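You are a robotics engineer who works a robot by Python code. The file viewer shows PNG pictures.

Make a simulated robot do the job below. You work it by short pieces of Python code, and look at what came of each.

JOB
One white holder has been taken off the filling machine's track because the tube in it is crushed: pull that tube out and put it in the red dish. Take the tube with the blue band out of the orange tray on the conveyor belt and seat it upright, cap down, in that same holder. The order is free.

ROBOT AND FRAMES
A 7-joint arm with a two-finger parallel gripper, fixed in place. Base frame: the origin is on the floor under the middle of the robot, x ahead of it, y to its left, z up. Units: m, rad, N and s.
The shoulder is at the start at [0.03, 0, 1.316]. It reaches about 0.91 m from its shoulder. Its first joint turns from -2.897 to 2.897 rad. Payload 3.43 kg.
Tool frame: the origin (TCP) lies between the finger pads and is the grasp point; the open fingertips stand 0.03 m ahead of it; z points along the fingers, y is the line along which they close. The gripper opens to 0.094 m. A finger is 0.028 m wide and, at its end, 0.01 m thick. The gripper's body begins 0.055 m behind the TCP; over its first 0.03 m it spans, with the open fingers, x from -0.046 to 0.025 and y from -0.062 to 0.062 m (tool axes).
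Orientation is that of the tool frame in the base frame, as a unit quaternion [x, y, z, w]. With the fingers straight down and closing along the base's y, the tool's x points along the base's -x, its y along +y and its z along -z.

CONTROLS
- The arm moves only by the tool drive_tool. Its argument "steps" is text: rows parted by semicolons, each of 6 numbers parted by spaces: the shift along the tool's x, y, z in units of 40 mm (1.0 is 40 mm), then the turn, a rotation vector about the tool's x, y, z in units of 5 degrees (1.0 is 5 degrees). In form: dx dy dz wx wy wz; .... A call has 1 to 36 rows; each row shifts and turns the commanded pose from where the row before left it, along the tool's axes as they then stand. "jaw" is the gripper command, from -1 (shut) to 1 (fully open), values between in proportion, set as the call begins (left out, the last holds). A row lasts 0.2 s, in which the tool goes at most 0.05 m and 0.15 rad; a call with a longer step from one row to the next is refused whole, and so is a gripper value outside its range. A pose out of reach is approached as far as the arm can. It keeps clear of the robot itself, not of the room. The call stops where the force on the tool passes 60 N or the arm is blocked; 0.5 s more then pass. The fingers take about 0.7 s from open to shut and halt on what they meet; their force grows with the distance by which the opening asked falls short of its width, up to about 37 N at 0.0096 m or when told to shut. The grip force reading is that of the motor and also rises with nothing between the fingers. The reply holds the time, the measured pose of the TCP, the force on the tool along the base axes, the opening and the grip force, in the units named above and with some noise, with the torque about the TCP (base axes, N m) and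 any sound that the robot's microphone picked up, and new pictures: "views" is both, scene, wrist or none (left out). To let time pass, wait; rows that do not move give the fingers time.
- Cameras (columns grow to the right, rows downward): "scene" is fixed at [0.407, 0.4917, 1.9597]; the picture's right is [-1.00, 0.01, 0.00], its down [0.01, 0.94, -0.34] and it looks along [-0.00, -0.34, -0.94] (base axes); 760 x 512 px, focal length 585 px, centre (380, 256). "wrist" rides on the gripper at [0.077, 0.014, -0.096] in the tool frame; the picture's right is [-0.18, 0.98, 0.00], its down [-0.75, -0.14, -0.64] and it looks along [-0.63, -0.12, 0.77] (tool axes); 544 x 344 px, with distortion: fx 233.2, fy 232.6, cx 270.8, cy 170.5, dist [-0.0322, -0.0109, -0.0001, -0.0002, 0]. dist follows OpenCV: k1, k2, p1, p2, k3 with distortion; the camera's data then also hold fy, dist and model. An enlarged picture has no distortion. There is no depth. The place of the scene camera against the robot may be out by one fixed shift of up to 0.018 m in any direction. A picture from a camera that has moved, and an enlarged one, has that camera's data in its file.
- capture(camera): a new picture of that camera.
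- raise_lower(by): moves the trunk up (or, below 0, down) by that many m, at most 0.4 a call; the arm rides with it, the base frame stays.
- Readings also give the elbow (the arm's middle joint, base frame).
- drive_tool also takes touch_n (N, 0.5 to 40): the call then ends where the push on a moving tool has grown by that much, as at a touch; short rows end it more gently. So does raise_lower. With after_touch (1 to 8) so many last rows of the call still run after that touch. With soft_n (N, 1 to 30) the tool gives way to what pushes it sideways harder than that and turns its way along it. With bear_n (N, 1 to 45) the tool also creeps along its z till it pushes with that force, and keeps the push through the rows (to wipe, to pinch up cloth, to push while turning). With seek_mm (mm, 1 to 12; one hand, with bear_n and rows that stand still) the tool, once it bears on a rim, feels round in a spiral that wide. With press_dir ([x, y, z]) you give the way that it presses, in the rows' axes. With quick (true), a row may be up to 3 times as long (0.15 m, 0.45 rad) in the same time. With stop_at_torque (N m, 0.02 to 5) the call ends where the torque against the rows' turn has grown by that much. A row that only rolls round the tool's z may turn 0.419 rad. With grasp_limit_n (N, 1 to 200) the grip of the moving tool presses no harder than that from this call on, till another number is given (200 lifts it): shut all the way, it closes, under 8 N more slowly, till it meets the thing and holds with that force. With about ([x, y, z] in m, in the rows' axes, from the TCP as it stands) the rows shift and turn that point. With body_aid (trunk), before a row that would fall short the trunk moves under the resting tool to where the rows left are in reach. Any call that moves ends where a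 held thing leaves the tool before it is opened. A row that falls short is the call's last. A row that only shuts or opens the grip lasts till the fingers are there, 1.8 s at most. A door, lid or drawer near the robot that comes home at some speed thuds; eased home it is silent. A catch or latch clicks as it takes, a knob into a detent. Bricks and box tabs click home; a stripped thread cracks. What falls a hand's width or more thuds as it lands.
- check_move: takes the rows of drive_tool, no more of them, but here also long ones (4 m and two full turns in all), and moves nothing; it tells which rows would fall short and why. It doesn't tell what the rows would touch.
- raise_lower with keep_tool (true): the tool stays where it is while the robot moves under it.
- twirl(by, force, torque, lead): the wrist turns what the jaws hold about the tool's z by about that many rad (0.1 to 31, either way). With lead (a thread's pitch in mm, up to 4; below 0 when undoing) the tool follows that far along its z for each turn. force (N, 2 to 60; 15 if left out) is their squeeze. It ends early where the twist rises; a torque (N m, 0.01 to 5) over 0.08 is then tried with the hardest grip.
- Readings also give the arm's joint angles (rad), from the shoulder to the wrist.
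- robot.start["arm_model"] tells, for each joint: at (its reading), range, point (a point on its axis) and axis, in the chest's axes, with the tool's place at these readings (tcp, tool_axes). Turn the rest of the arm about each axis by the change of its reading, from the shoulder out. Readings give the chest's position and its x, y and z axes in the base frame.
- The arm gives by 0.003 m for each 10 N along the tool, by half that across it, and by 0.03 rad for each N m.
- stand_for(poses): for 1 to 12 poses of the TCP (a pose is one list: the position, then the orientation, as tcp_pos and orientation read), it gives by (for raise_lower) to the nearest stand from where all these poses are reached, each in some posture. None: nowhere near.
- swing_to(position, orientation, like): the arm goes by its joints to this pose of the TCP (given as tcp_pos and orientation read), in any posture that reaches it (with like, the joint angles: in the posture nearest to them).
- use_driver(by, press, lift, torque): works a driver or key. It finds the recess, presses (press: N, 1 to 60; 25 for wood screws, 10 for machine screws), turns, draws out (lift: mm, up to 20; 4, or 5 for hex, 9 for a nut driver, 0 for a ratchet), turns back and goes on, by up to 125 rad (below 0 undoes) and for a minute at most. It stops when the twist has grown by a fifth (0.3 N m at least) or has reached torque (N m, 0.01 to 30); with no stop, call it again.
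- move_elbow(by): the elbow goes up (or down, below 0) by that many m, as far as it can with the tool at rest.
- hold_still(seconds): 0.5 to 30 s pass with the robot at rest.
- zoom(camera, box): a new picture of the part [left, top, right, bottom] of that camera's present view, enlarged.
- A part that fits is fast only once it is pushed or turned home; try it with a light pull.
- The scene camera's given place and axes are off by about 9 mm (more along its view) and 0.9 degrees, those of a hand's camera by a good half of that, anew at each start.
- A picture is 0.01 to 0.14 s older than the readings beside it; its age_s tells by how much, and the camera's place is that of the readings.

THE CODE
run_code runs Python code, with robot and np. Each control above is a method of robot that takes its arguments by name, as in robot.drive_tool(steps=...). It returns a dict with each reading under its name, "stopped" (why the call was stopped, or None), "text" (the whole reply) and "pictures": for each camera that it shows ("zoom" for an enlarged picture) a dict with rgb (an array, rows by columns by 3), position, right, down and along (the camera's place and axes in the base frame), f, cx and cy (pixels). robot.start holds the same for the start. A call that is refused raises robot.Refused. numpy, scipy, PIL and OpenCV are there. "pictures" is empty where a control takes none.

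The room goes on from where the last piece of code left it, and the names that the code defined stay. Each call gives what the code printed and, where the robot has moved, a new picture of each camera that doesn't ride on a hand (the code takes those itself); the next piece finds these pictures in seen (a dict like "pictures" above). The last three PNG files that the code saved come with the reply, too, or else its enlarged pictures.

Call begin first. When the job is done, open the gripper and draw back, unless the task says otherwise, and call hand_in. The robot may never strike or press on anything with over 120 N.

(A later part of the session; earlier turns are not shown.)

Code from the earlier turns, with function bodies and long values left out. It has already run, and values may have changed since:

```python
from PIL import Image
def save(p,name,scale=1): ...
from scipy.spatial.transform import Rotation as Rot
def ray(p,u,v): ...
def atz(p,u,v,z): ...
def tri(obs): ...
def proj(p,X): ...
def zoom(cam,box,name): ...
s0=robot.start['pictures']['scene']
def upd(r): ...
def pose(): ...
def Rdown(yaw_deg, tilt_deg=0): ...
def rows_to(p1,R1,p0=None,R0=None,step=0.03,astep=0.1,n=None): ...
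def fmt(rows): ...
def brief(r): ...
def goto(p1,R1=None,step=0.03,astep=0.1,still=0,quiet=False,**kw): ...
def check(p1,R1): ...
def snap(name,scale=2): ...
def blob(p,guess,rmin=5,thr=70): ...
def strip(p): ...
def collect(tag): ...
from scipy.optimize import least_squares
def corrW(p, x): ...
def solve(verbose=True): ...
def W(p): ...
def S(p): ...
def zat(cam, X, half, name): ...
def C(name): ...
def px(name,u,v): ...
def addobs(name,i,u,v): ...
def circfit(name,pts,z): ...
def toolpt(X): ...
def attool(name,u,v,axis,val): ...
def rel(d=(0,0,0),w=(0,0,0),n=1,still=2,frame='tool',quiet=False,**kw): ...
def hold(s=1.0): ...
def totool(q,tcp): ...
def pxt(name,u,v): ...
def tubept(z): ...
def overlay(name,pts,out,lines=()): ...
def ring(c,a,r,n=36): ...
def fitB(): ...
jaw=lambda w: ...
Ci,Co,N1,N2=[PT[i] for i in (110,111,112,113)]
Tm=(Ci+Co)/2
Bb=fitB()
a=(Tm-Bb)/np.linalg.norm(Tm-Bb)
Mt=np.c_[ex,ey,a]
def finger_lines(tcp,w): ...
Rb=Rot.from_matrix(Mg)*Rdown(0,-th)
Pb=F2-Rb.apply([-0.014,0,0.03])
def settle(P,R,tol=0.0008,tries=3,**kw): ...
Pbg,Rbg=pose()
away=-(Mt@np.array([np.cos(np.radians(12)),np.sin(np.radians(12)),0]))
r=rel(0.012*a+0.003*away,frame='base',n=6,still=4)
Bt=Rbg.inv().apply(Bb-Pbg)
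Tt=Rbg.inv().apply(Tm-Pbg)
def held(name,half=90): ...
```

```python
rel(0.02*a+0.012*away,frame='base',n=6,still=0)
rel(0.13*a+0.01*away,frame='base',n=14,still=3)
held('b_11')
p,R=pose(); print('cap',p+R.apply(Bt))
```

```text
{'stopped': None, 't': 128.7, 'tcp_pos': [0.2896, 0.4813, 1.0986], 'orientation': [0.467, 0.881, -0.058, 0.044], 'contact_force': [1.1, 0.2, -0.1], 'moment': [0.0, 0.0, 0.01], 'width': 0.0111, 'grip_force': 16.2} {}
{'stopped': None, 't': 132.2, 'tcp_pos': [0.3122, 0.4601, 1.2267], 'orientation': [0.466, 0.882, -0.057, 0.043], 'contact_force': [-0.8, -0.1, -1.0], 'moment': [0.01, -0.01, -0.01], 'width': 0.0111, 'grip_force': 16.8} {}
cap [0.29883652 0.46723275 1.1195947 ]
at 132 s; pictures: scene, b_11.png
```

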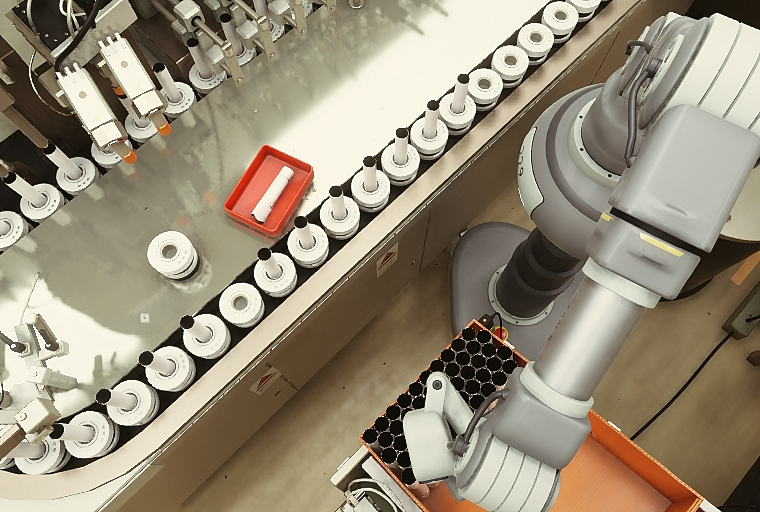

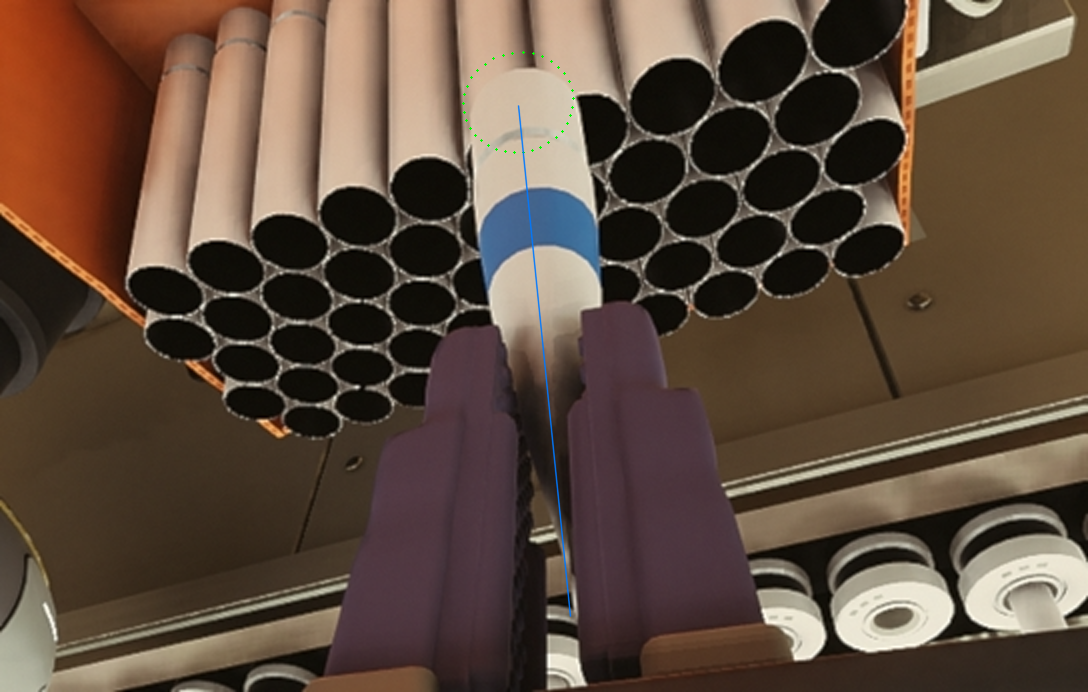

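```python
hold(1)
at=(Tt-Bt)/np.linalg.norm(Tt-Bt); print(at,Bt,Tt)
def Rins(psi):
    R=Rdown(psi,-25); v=R.apply(at); ax=np.cross(v,[0,0,1]); s=np.linalg.norm(ax)
    return Rot.from_rotvec(ax/s*np.arcsin(s))*R
zh=1.0154
print(circfit('g_s6',[(403,412),(425,466),(478,485),(540,468),(573,432),(582,392),(565,343),(510,319)],zh))
print(circfit('h_2',[(393,310),(420,240),(480,197),(555,183),(620,197),(670,232),(696,295),(410,365),(460,408)],zh))
Hc=np.array([0.7768,0.1415])
Ri=Rins(10)
Pi=lambda h:np.r_[Hc,zh+h]-Ri.apply(Bt)
print(Pi(0.04))
goto([0.45,0.34,1.26],Rins(-20),step=0.02,astep=0.05)
goto([0.64,0.17,1.24],Ri,step=0.02,astep=0.05,still=2)
check(Pi(0.04),Ri); check(Pi(-0.025),Ri)
goto(Pi(0.04),Ri,step=0.015,astep=0.05,still=4)
hold(1)
zat('wrist',np.r_[Hc,zh+0.06],110,'i_1')
zat('scene',np.r_[Hc,zh+0.05],50,'i_s1')
```

```text
{'tcp_pos': [0.3121, 0.46, 1.2265], 'orientation': [0.466, 0.882, -0.057, 0.043], 'contact_force': [0.3, -0.2, 0.2], 'mean force': [-0.15, 0.05, -0.42], 'moment': [-0.02, 0.0, -0.01], 'width': 0.0111, 'grip_force': 16.1}
[-0.42172346  0.00236046 -0.90672143] [ 0.02715003 -0.0005838   0.10470692] [-0.02140961 -0.00031201  0.00030185]
(array([0.77722652, 0.14230542]), np.float64(0.021337055008516095), np.float64(0.00016814933032755365))
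(array([0.77512586, 0.14143362]), np.float64(0.03589819649585647), np.float64(0.0003583164915807673))
[0.75749918 0.13843457 1.16179119]
{'stopped': None, 't': 136.7, 'tcp_pos': [0.4494, 0.3405, 1.2603], 'orientation': [0.17, 0.962, -0.039, 0.212], 'contact_force': [0.1, 0.1, -0.2], 'moment': [0.05, -0.01, -0.02], 'width': 0.0111, 'grip_force': 16.2} {}
{'stopped': None, 't': 139.9, 'tcp_pos': [0.6423, 0.1699, 1.2388], 'orientation': [-0.085, 0.972, 0.023, 0.216], 'contact_force': [-0.1, -0.3, -0.5], 'moment': [-0.01, 0.0, -0.01], 'width': 0.0111, 'grip_force': 15.6} {}
every row is in reach
every row is in reach
{'stopped': None, 't': 142.7, 'tcp_pos': [0.7566, 0.1381, 1.1616], 'orientation': [-0.085, 0.973, 0.018, 0.214], 'contact_force': [-0.3, 0.0, -0.2], 'moment': [-0.04, 0.02, -0.03], 'width': 0.0111, 'grip_force': 16.3} {}
{'tcp_pos': [0.7566, 0.138, 1.1618], 'orientation': [-0.085, 0.973, 0.018, 0.214], 'contact_force': [0.5, 0.4, -0.8], 'mean force': [0.02, -0.13, -0.35], 'moment': [-0.04, 0.01, 0.04], 'width': 0.0111, 'grip_force': 16.1}
at 144 s; pictures: scene, i_1.png, i_s1.png
```

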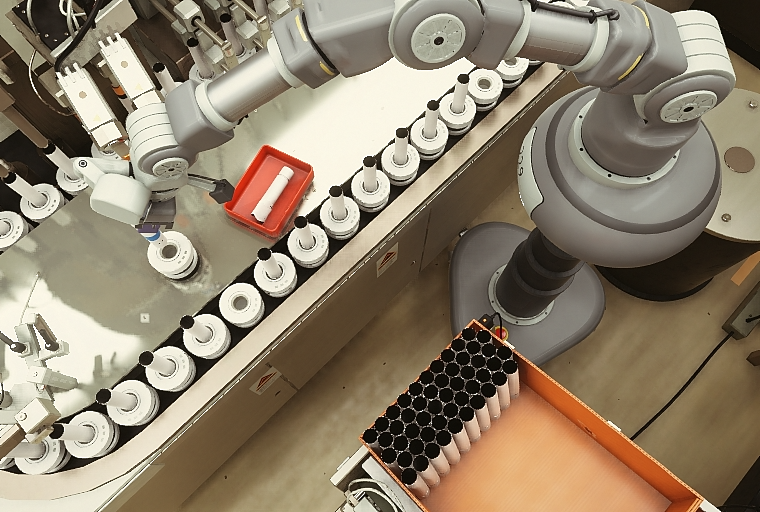

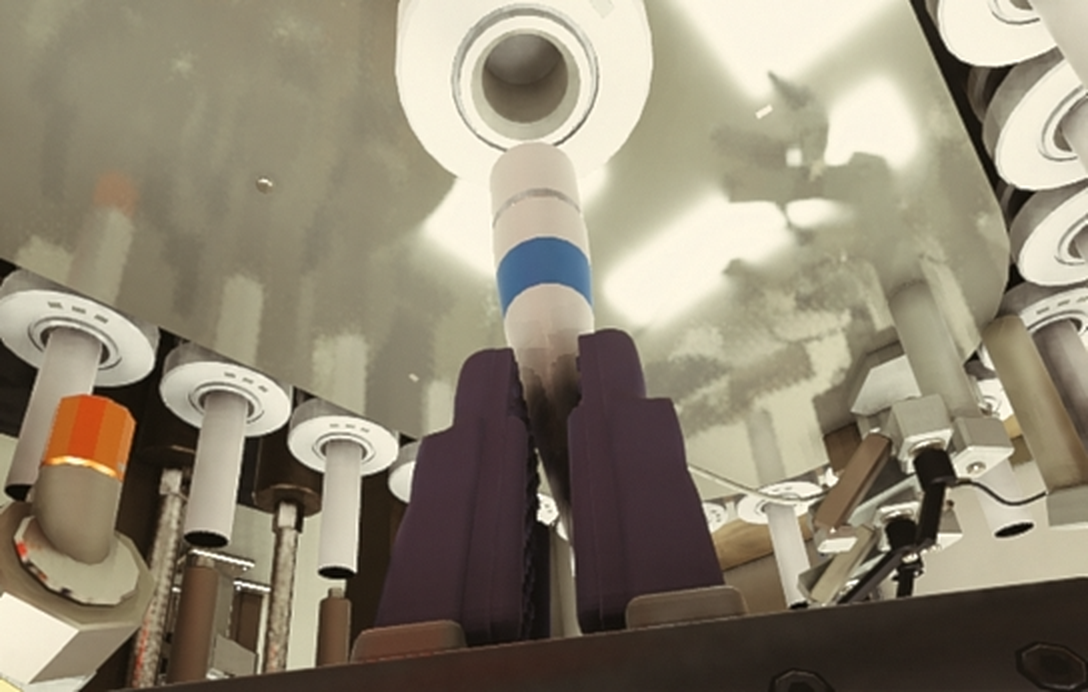

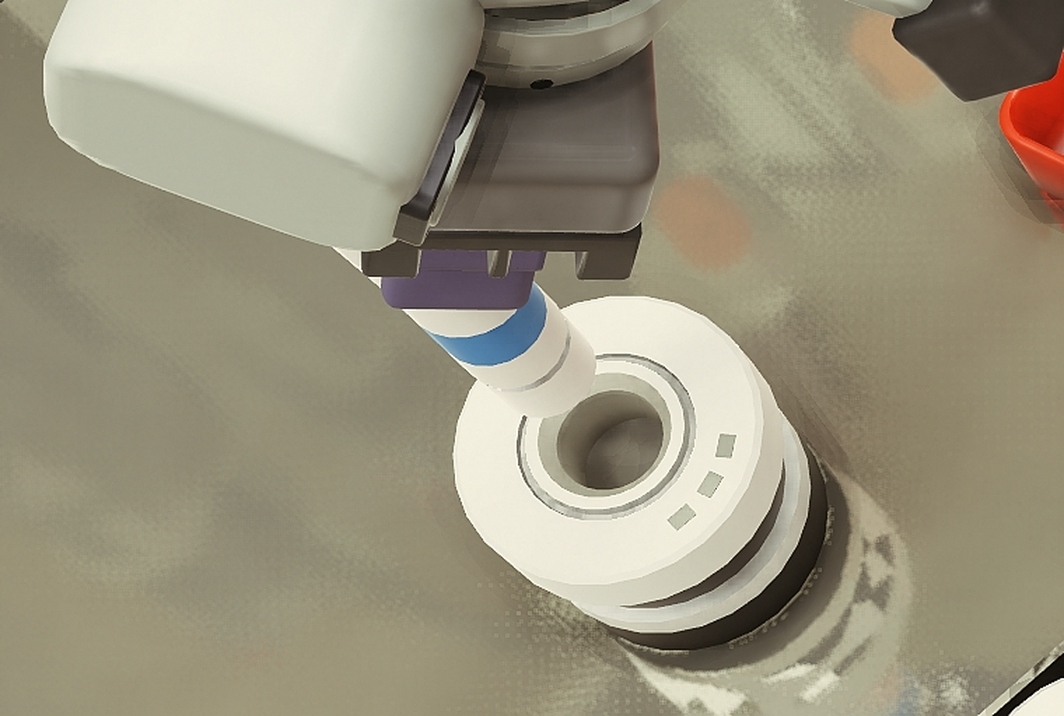

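```python
goto(Pi(0.010),Ri,step=0.006,still=4,touch_n=3.5)
hold(1.5)
zat('wrist',np.r_[Hc,zh+0.02],40,'i_2')
zat('scene',np.r_[Hc,zh+0.015],30,'i_s2')
```

```text
{'stopped': None, 't': 145.9, 'tcp_pos': [0.758, 0.1382, 1.134], 'orientation': [-0.085, 0.973, 0.023, 0.215], 'contact_force': [0.6, 0.3, -1.1], 'moment': [0.02, -0.02, 0.03], 'width': 0.0111, 'grip_force': 15.7} {}
{'tcp_pos': [0.7579, 0.1383, 1.134], 'orientation': [-0.085, 0.973, 0.022, 0.215], 'contact_force': [-0.5, -0.1, -0.5], 'mean force': [-0.04, -0.07, -0.29], 'moment': [0.02, 0.01, 0.0], 'width': 0.0111, 'grip_force': 15.9}
at 147 s; pictures: scene, i_2.png, i_s2.png
```

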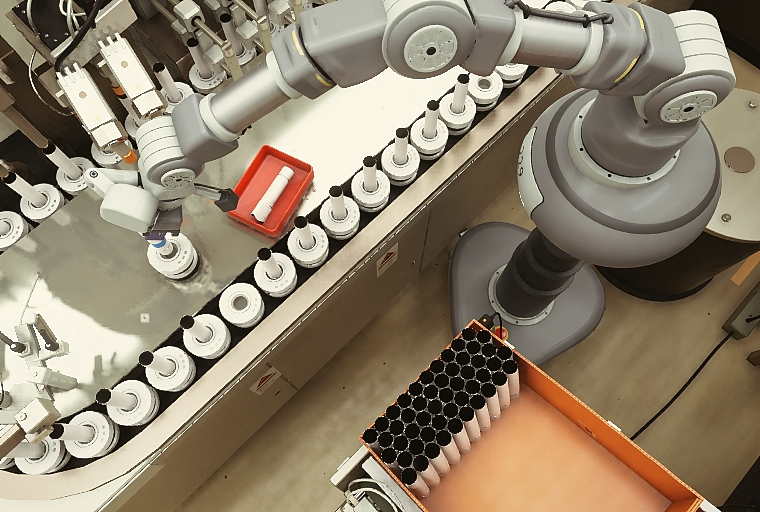

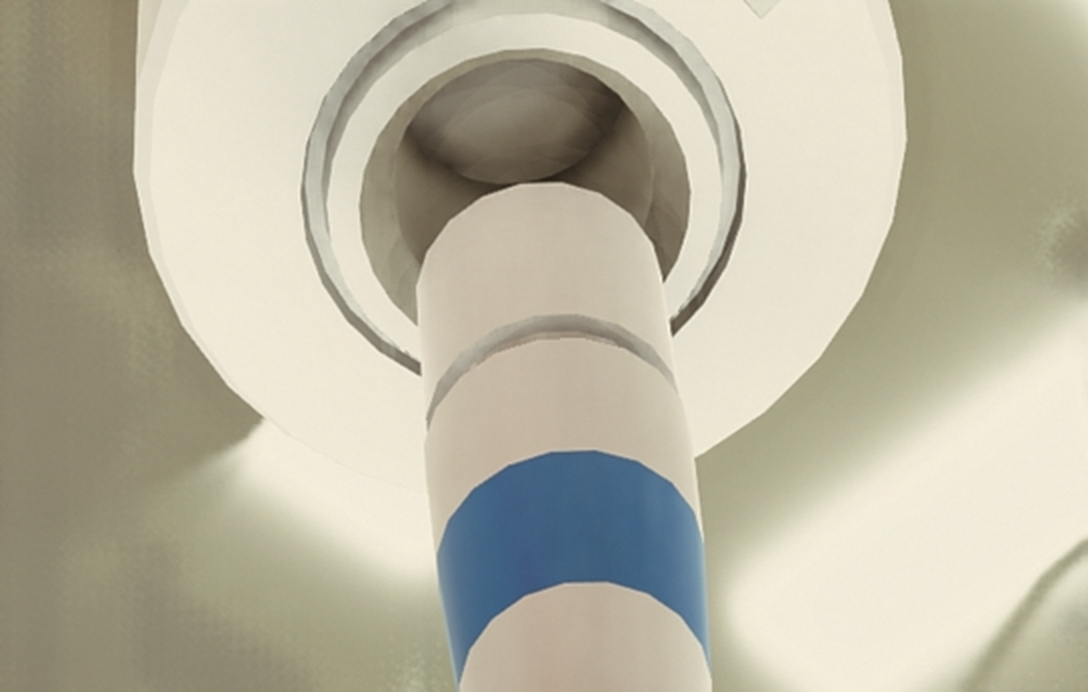

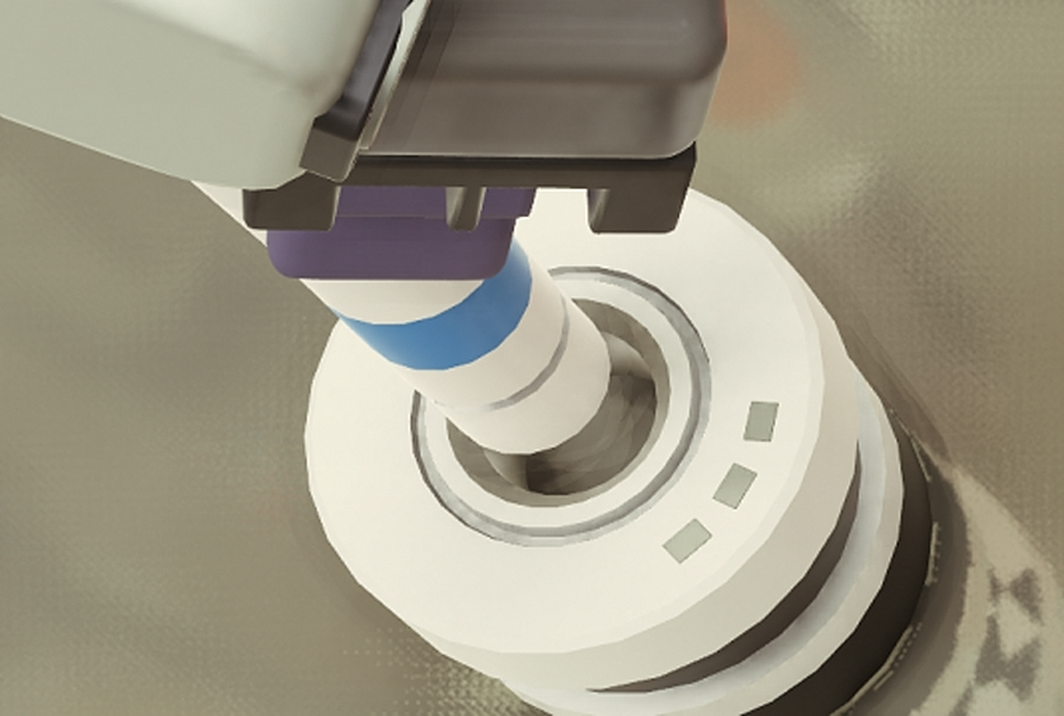

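```python
def circ3(obs,z0,r=None):
    def res(x):
        out=[]
        for nm,pts in obs.items():
            for u,v in pts:
                P=atz(*px(nm,u,v),x[2]); out.append((np.linalg.norm(P[:2]-x[:2])-(r or x[3]))*1000)
        out.append((x[3]-0.012)*1e-3)
        return out
    s=least_squares(res,[Hc[0],Hc[1],z0,0.012],x_scale=0.001); return s.x.round(4),np.std(s.fun).round(2)
hole=circ3({'i_2':[(360,205),(375,143),(420,86),(490,52),(540,48),(595,62),(655,108),(685,160),(690,205),(667,278),(372,260),(412,318)],
            'i_s2':[(446,422),(462,468),(500,497),(548,507),(600,493),(645,456),(669,400),(660,348),(625,312),(580,299)]},zh)
cap=circ3({'i_2':[(419,275),(447,223),(490,193),(530,183),(570,185),(605,198),(640,225),(657,255)],
           'i_s2':[(462,429),(490,448),(525,455),(560,444),(590,417),(607,385),(608,350)]},zh+0.012)
band=circ3({'i_2':[(438,555),(447,522),(475,486),(510,462),(550,451),(595,451),(640,465),(675,492),(698,528)],
           'i_s2':[(385,357),(415,369),(450,369),(490,351),(517,325),(530,292),(528,265)]},zh+0.045)
band2=circ3({'i_2':[(466,652),(490,619),(530,592),(580,582),(625,585),(665,601),(695,633)],
           'i_s2':[(342,316),(370,324),(410,321),(450,306),(480,282)]},zh+0.055)
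print('hole',hole);print('cap',cap);print('band low',band);print('band up',band2)
p,R=pose(); print('model cap',p+R.apply(Bt),'axis',R.apply(at))
```

```text
hole (array([0.7782, 0.1413, 1.0146, 0.0158]), np.float64(0.1))
cap (array([0.7785, 0.1418, 1.0261, 0.0115]), np.float64(0.12))
band low (array([0.7782, 0.1418, 1.0595, 0.0115]), np.float64(0.2))
band up (array([0.7787, 0.1417, 1.0727, 0.0107]), np.float64(0.45))
model cap [0.77714037 0.14179819 1.02761121] axis [ 5.35651043e-04 -3.86326391e-03  9.99992394e-01]
at 147 s; pictures: none, as the robot has not moved
```

```python
P0,R0=pose()
r=rel((-0.0003,-0.0005,-0.020),frame='base',n=12,still=3,touch_n=3.0); print(r.get('mean force'))
hold(1)
zat('wrist',np.r_[Hc,zh+0.02],40,'i_3')
zat('scene',np.r_[Hc,zh+0.015],30,'i_s3')
```

```text
{'stopped': None, 't': 150.6, 'tcp_pos': [0.7581, 0.1386, 1.1129], 'orientation': [-0.085, 0.973, 0.022, 0.215], 'contact_force': [-0.1, -0.3, -0.7], 'moment': [-0.01, 0.0, -0.01], 'width': 0.0111, 'grip_force': 16.2} {}
[0.35, -0.01, 0.0]
{'tcp_pos': [0.7581, 0.1386, 1.1129], 'orientation': [-0.085, 0.973, 0.022, 0.215], 'contact_force': [0.7, 0.4, 0.3], 'mean force': [-0.02, 0.0, -0.44], 'moment': [-0.04, 0.0, 0.02], 'width': 0.0111, 'grip_force': 15.9}
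at 152 s; pictures: scene, i_3.png, i_s3.png
```

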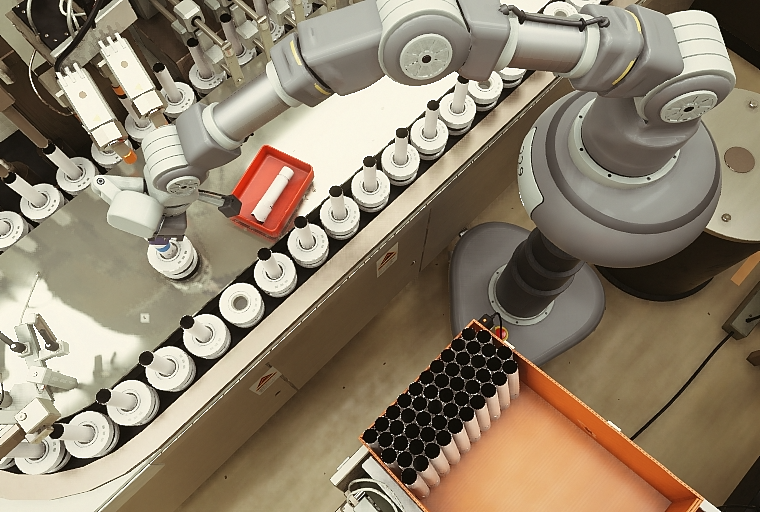

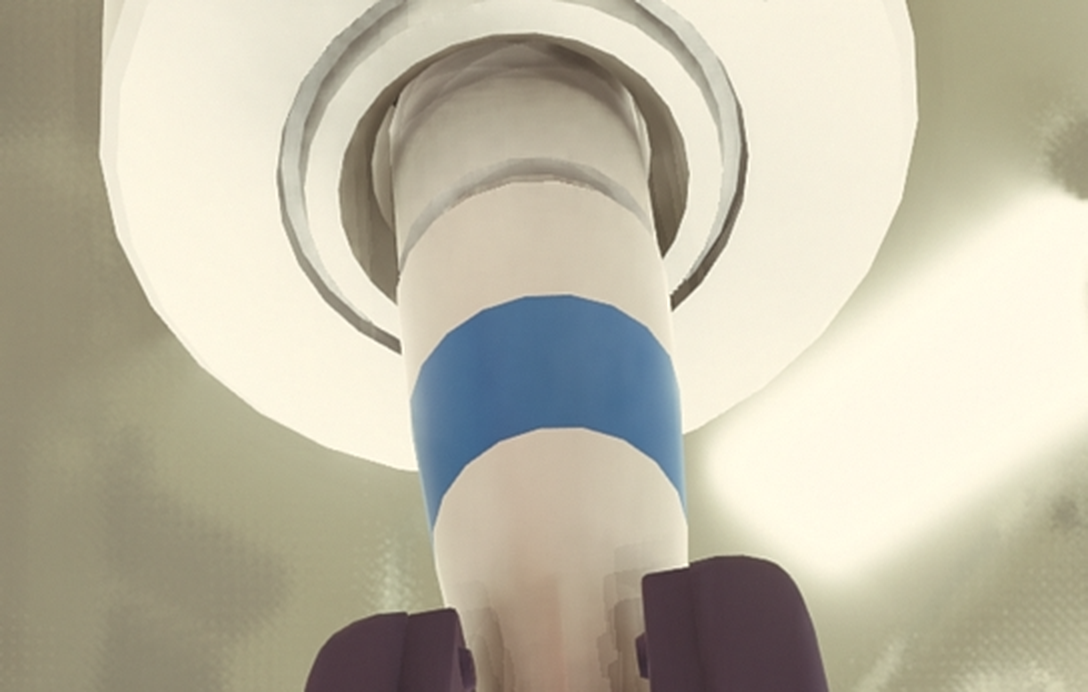

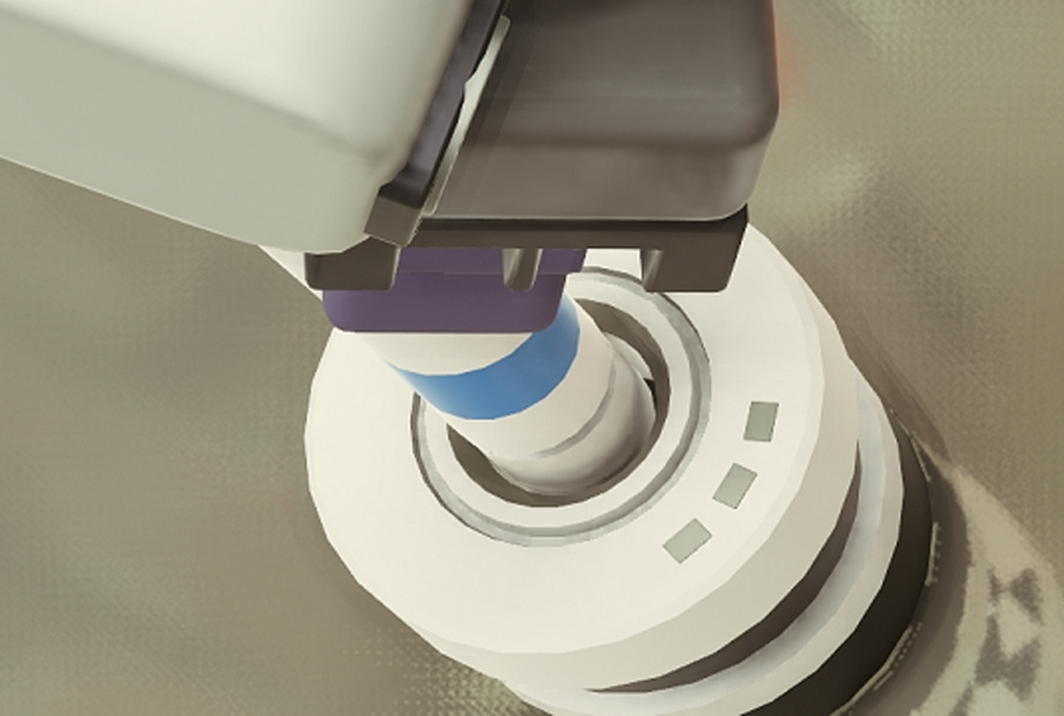

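```python
r=rel((0,-0.0003,-0.016),frame='base',n=16,still=0,touch_n=3.0)
hold(1.5)
zat('wrist',np.r_[Hc,zh+0.02],40,'i_4')
zat('scene',np.r_[Hc,zh+0.015],30,'i_s4')
```

```text
{'stopped': None, 't': 155.0, 'tcp_pos': [0.758, 0.1387, 1.0978], 'orientation': [-0.085, 0.972, 0.023, 0.216], 'contact_force': [0.4, 0.2, 1.9], 'moment': [0.01, -0.08, -0.01], 'width': 0.0111, 'grip_force': 16.0} {}
{'tcp_pos': [0.7578, 0.1387, 1.0978], 'orientation': [-0.085, 0.972, 0.023, 0.216], 'contact_force': [0.0, 0.0, 1.9], 'mean force': [0.01, 0.27, 2.6], 'moment': [0.0, -0.05, 0.01], 'width': 0.0111, 'grip_force': 15.9}
at 157 s; pictures: scene, i_4.png, i_s4.png
```

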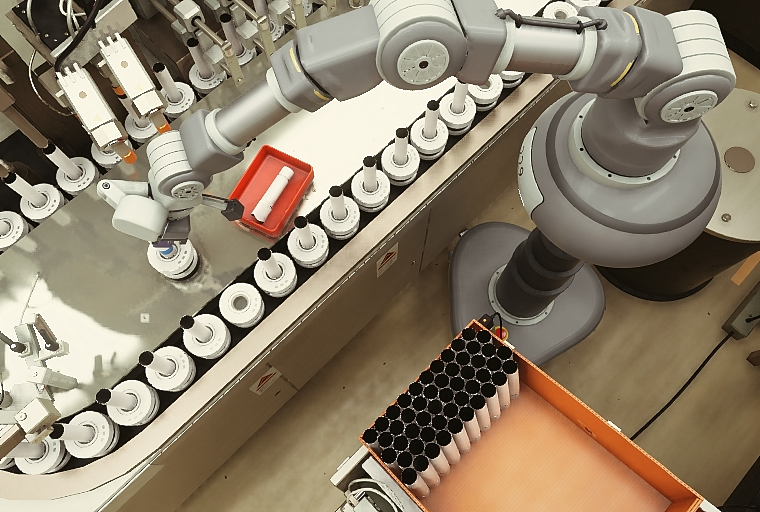

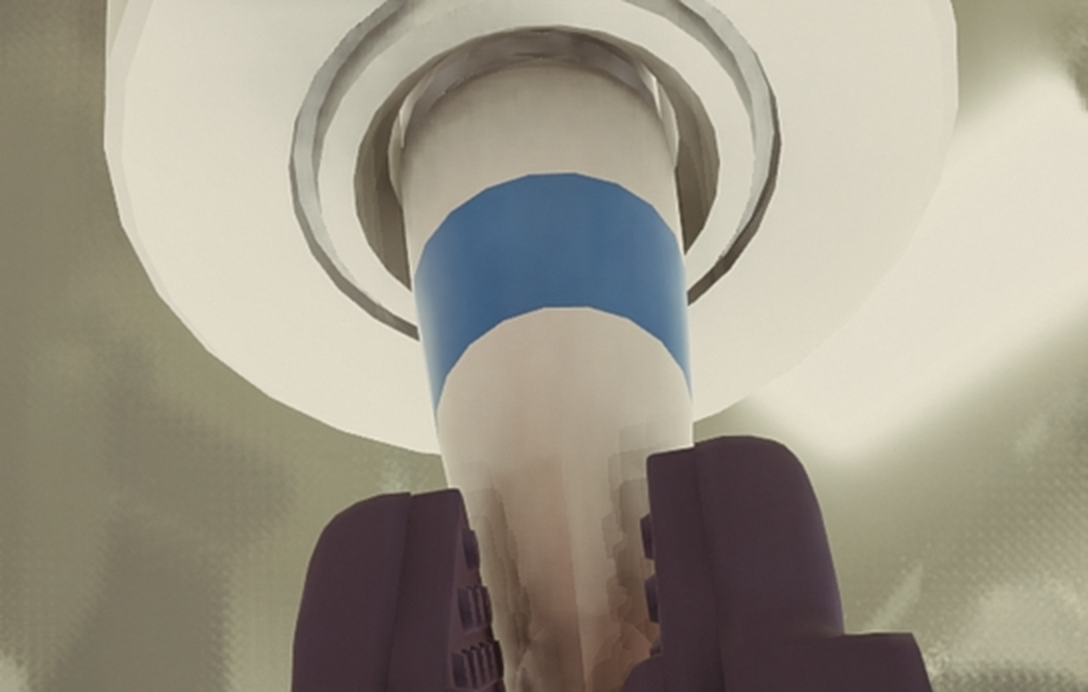

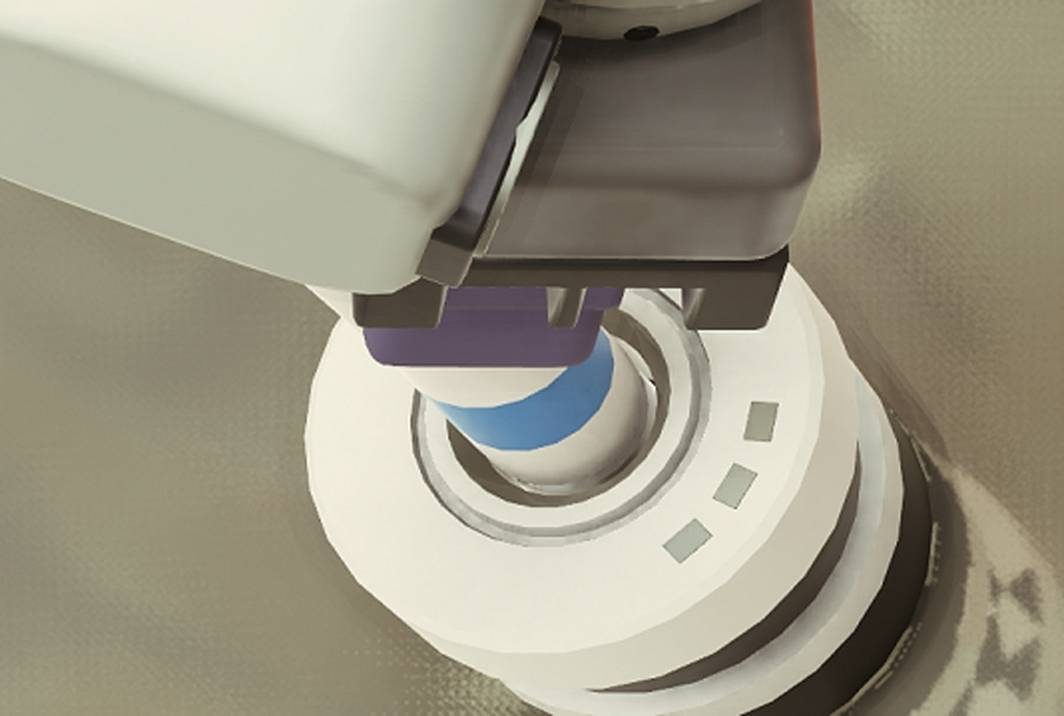

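```python
r=rel((0,0,-0.0012),frame='base',n=3,still=3,touch_n=5.0)
hold(1.5)
zat('scene',np.r_[Hc,zh+0.015],30,'i_s5')
```

```text
{'stopped': None, 't': 157.9, 'tcp_pos': [0.758, 0.1387, 1.0978], 'orientation': [-0.085, 0.972, 0.023, 0.216], 'contact_force': [0.1, 0.0, 4.0], 'moment': [0.06, -0.01, -0.02], 'width': 0.0111, 'grip_force': 15.9} {}
{'tcp_pos': [0.758, 0.1387, 1.0978], 'orientation': [-0.085, 0.972, 0.023, 0.216], 'contact_force': [-0.3, 0.4, 4.3], 'mean force': [-0.48, 0.12, 4.72], 'moment': [0.03, -0.06, -0.03], 'width': 0.0111, 'grip_force': 16.3}
at 159 s; pictures: scene, i_s5.png
```

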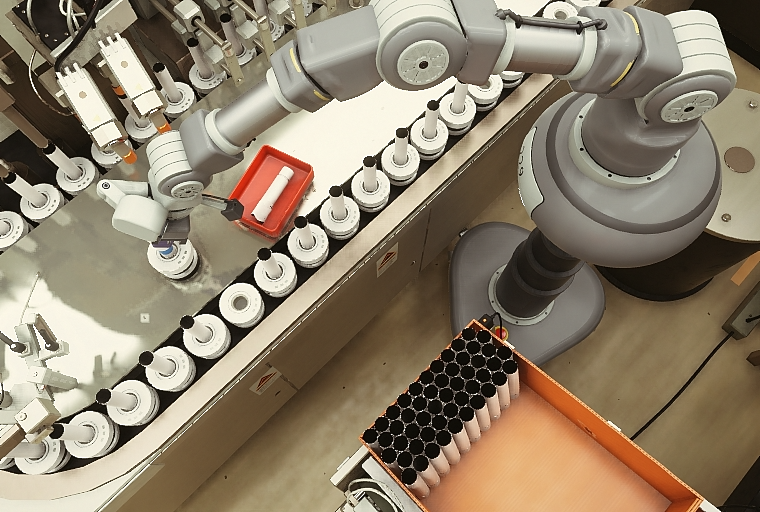

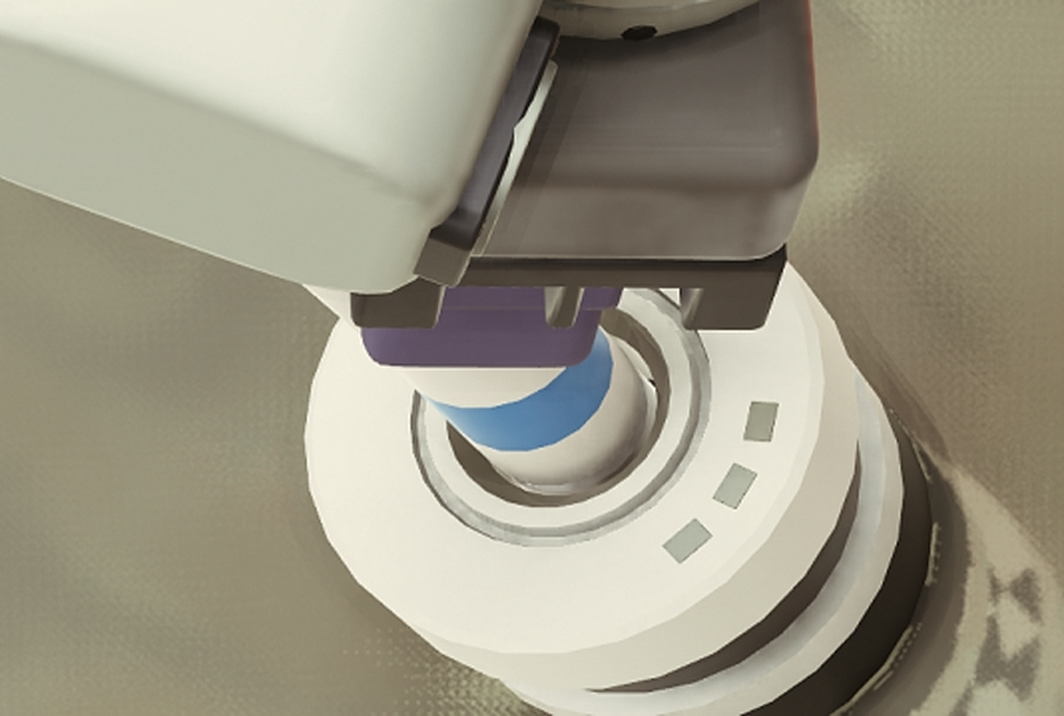

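```python
rel((0,0,0.0012),frame='base',n=2,still=3)
r=upd(robot.drive_tool(steps=fmt([[0]*6]*8),jaw=jaw(0.05))); brief(r)
hold(1)
zat('wrist',np.r_[Hc,zh+0.045],90,'f_1')
rel((0,0,-0.07),n=10,still=2)
goto([0.66,0.10,1.20],Rdown(20,-20),step=0.02,still=4,jaw=1)
hold(1)
zat('wrist',np.r_[Hc,1.04],60,'f_2')
zat('scene',np.r_[Hc,1.03],43,'f_s2')
```

```text
{'stopped': None, 't': 160.5, 'tcp_pos': [0.7579, 0.1387, 1.0978], 'orientation': [-0.085, 0.972, 0.023, 0.217], 'contact_force': [1.2, 0.6, 2.3], 'moment': [0.01, -0.05, 0.02], 'width': 0.0111, 'grip_force': 16.0} {}
{'stopped': None, 't': 162.7, 'tcp_pos': [0.7587, 0.137, 1.0977], 'orientation': [-0.085, 0.972, 0.023, 0.217], 'contact_force': [-0.2, -0.4, -0.7], 'moment': [0.02, -0.02, 0.0], 'width': 0.0502, 'grip_force': 0.0} {}
{'tcp_pos': [0.7587, 0.137, 1.0977], 'orientation': [-0.085, 0.972, 0.023, 0.217], 'contact_force': [0.1, -0.5, 0.0], 'mean force': [-0.01, -0.12, -0.37], 'moment': [-0.01, 0.02, 0.03], 'width': 0.0502, 'grip_force': 0.0}
{'stopped': None, 't': 166.2, 'tcp_pos': [0.7289, 0.1331, 1.1602], 'orientation': [-0.085, 0.972, 0.023, 0.217], 'contact_force': [0.1, -0.1, -0.2], 'moment': [0.01, 0.0, -0.02], 'width': 0.0502, 'grip_force': 0.1} {}
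{'stopped': None, 't': 168.1, 'tcp_pos': [0.6601, 0.1015, 1.2015], 'orientation': [-0.172, 0.97, 0.027, 0.168], 'contact_force': [-0.2, 0.3, 0.4], 'moment': [0.0, 0.0, 0.02], 'width': 0.0941, 'grip_force': 0.0} {}
{'tcp_pos': [0.6601, 0.1015, 1.2015], 'orientation': [-0.172, 0.97, 0.027, 0.168], 'contact_force': [0.3, 0.2, 0.5], 'mean force': [0.14, -0.12, 0.33], 'moment': [0.0, -0.01, -0.03], 'width': 0.0941, 'grip_force': 0.1}
at 169 s; pictures: scene, f_1.png, f_2.png, f_s2.png
```

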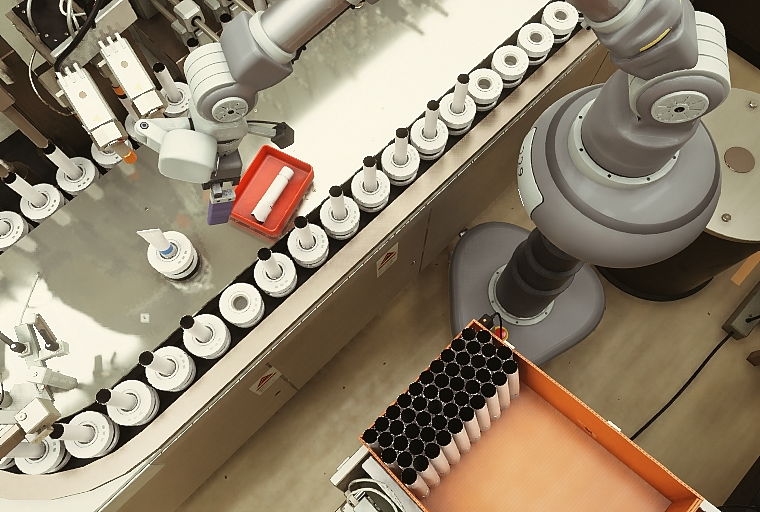

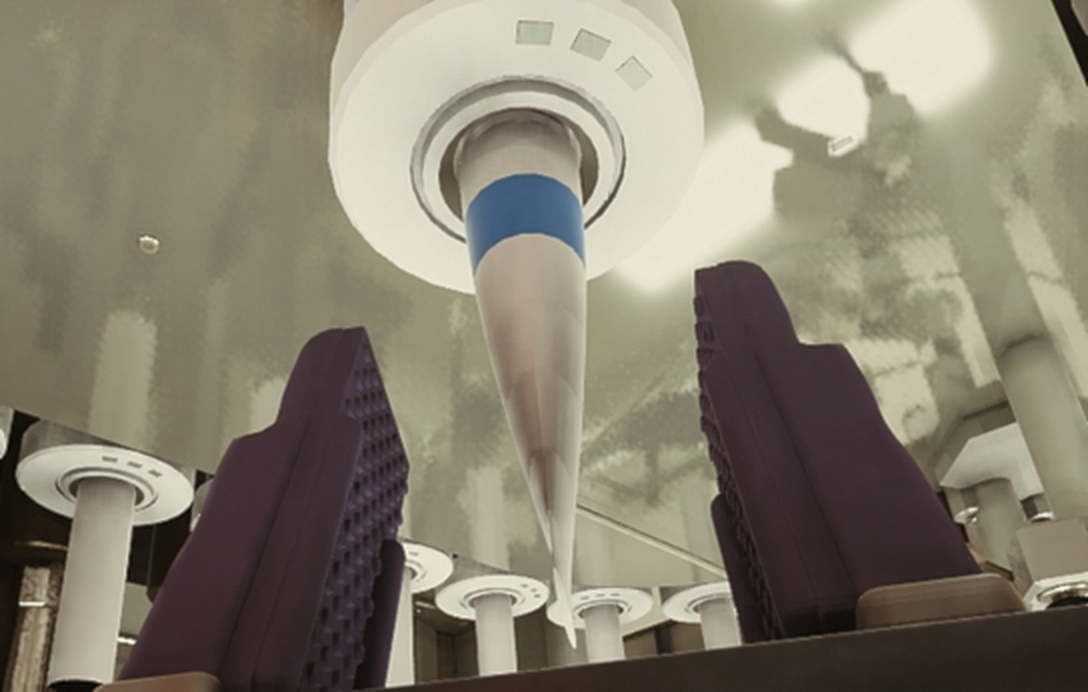

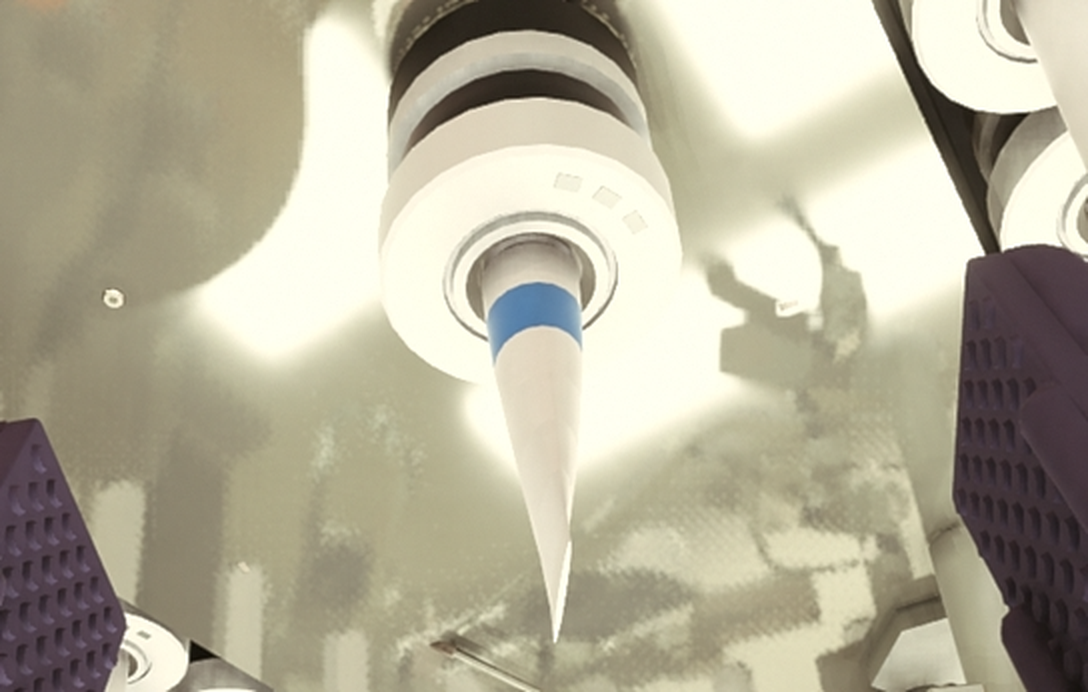

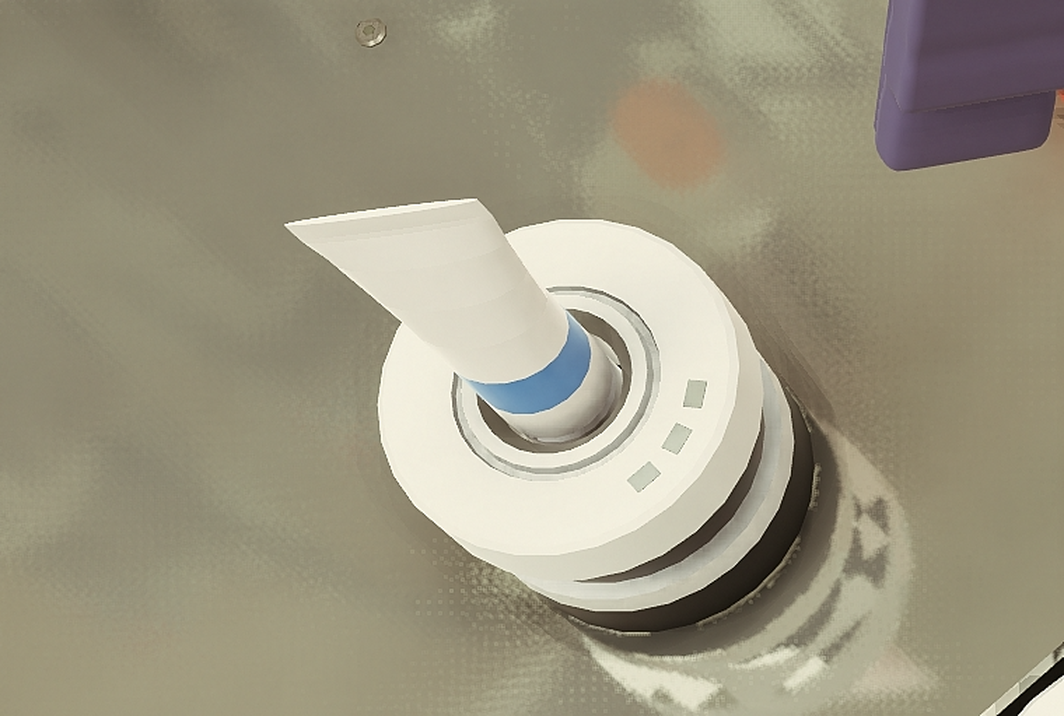

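```python
e1=tri([px('f_s2',476,200),px('f_2',570,541)]); e2=tri([px('f_s2',286,224),px('f_2',556,642)])
top=(e1[0]+e2[0])/2; print(e1,e2,top,'lean deg',np.degrees(np.arctan(np.linalg.norm(top[:2]-[0.7777,0.1418])/0.1145)))
goto([0.50,0.22,1.29],Rdown(10,0),step=0.025)
goto([0.2422,0.4054,1.287],Rdown(0,0),step=0.025,still=3)
hold(3)
sf=robot.capture(camera='scene')['pictures']['scene']
d=np.abs(np.asarray(sf['rgb']).astype(int)-np.asarray(s0['rgb']).astype(int)).max(2)
Image.fromarray(np.clip(d*3,0,255).astype(np.uint8)).save('diff.png')
zoom('scene',[190,130,360,330],'f_z5.png'); zoom('scene',[350,310,560,512],'f_z2.png')
```

```text
(array([0.76169818, 0.13890331, 1.1064008 ]), [0.0004175245101464546, 0.0004175245101463336]) (array([0.79633992, 0.14405825, 1.1071032 ]), [0.0003622602845630638, 0.00036226028456296417]) [0.77901905 0.14148078 1.106752  ] lean deg 0.6790733180980373
{'stopped': None, 't': 171.5, 'tcp_pos': [0.5004, 0.2189, 1.2874], 'orientation': [-0.087, 0.996, 0.0, 0.002], 'contact_force': [0.6, 0.1, 0.0], 'moment': [0.03, 0.03, -0.01], 'width': 0.0941, 'grip_force': 0.1} {}
{'stopped': None, 't': 174.7, 'tcp_pos': [0.2426, 0.4062, 1.2874], 'orientation': [0.003, 1.0, 0.002, 0.0], 'contact_force': [0.3, -0.2, 0.4], 'moment': [0.03, 0.03, 0.04], 'width': 0.0941, 'grip_force': 0.1} {}
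{'tcp_pos': [0.2427, 0.4061, 1.2875], 'orientation': [0.003, 1.0, 0.004, 0.0], 'contact_force': [-0.3, 0.2, 0.1], 'mean force': [0.03, 0.1, -0.05], 'moment': [-0.01, -0.02, 0.02], 'width': 0.0941, 'grip_force': 0.0}
at 178 s; pictures: scene, diff.png, f_z5.png, f_z2.png
```

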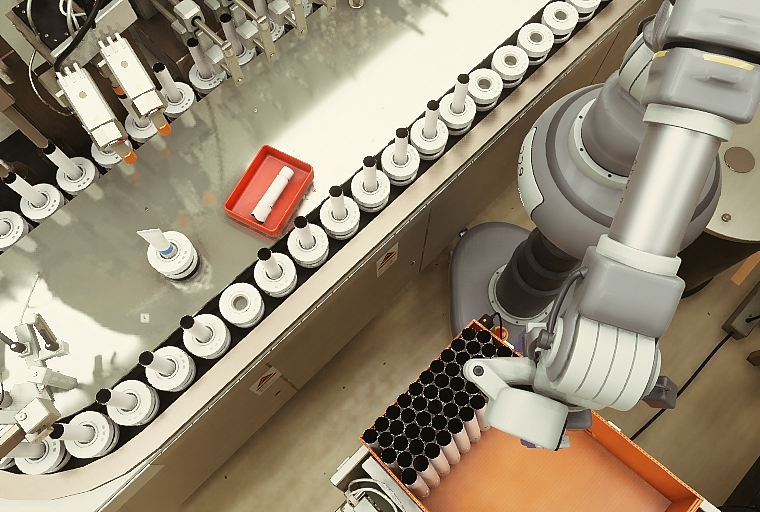

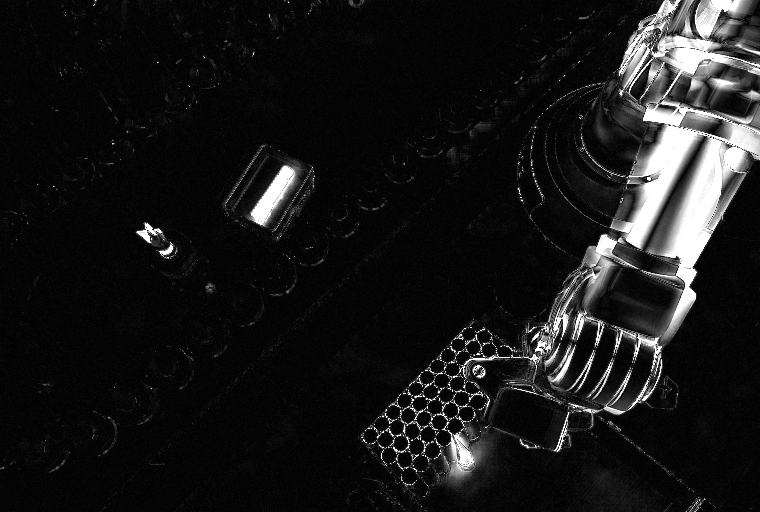

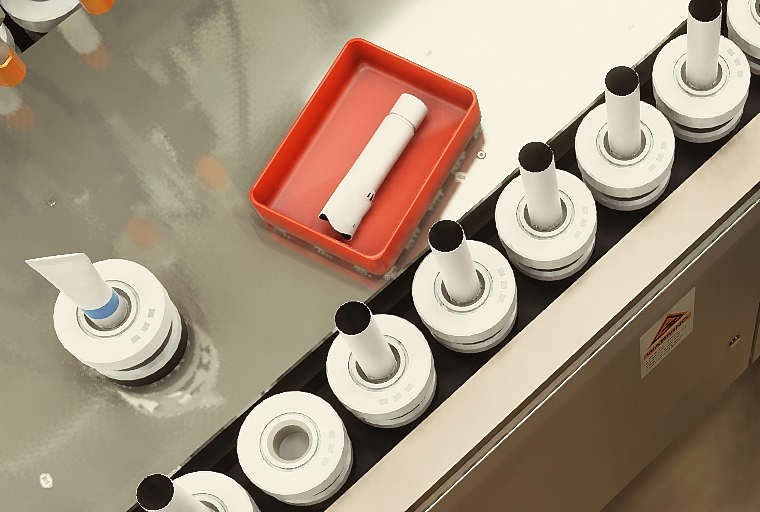

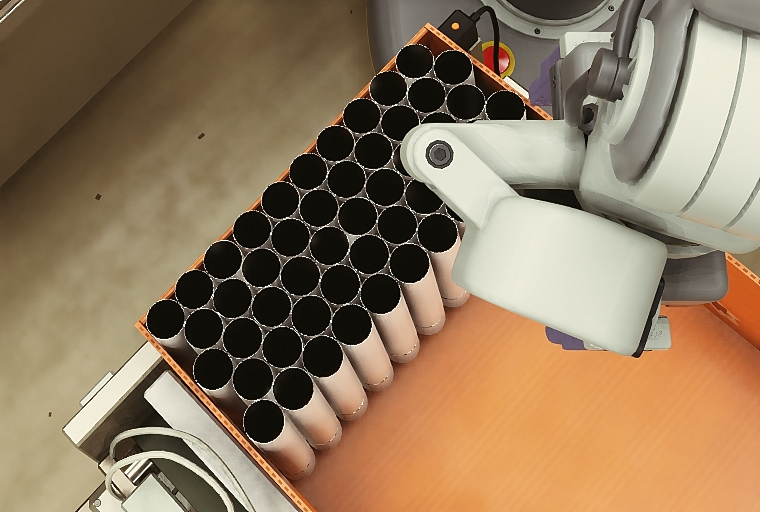

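Request:
hand_in()

```text
Handed in.
```

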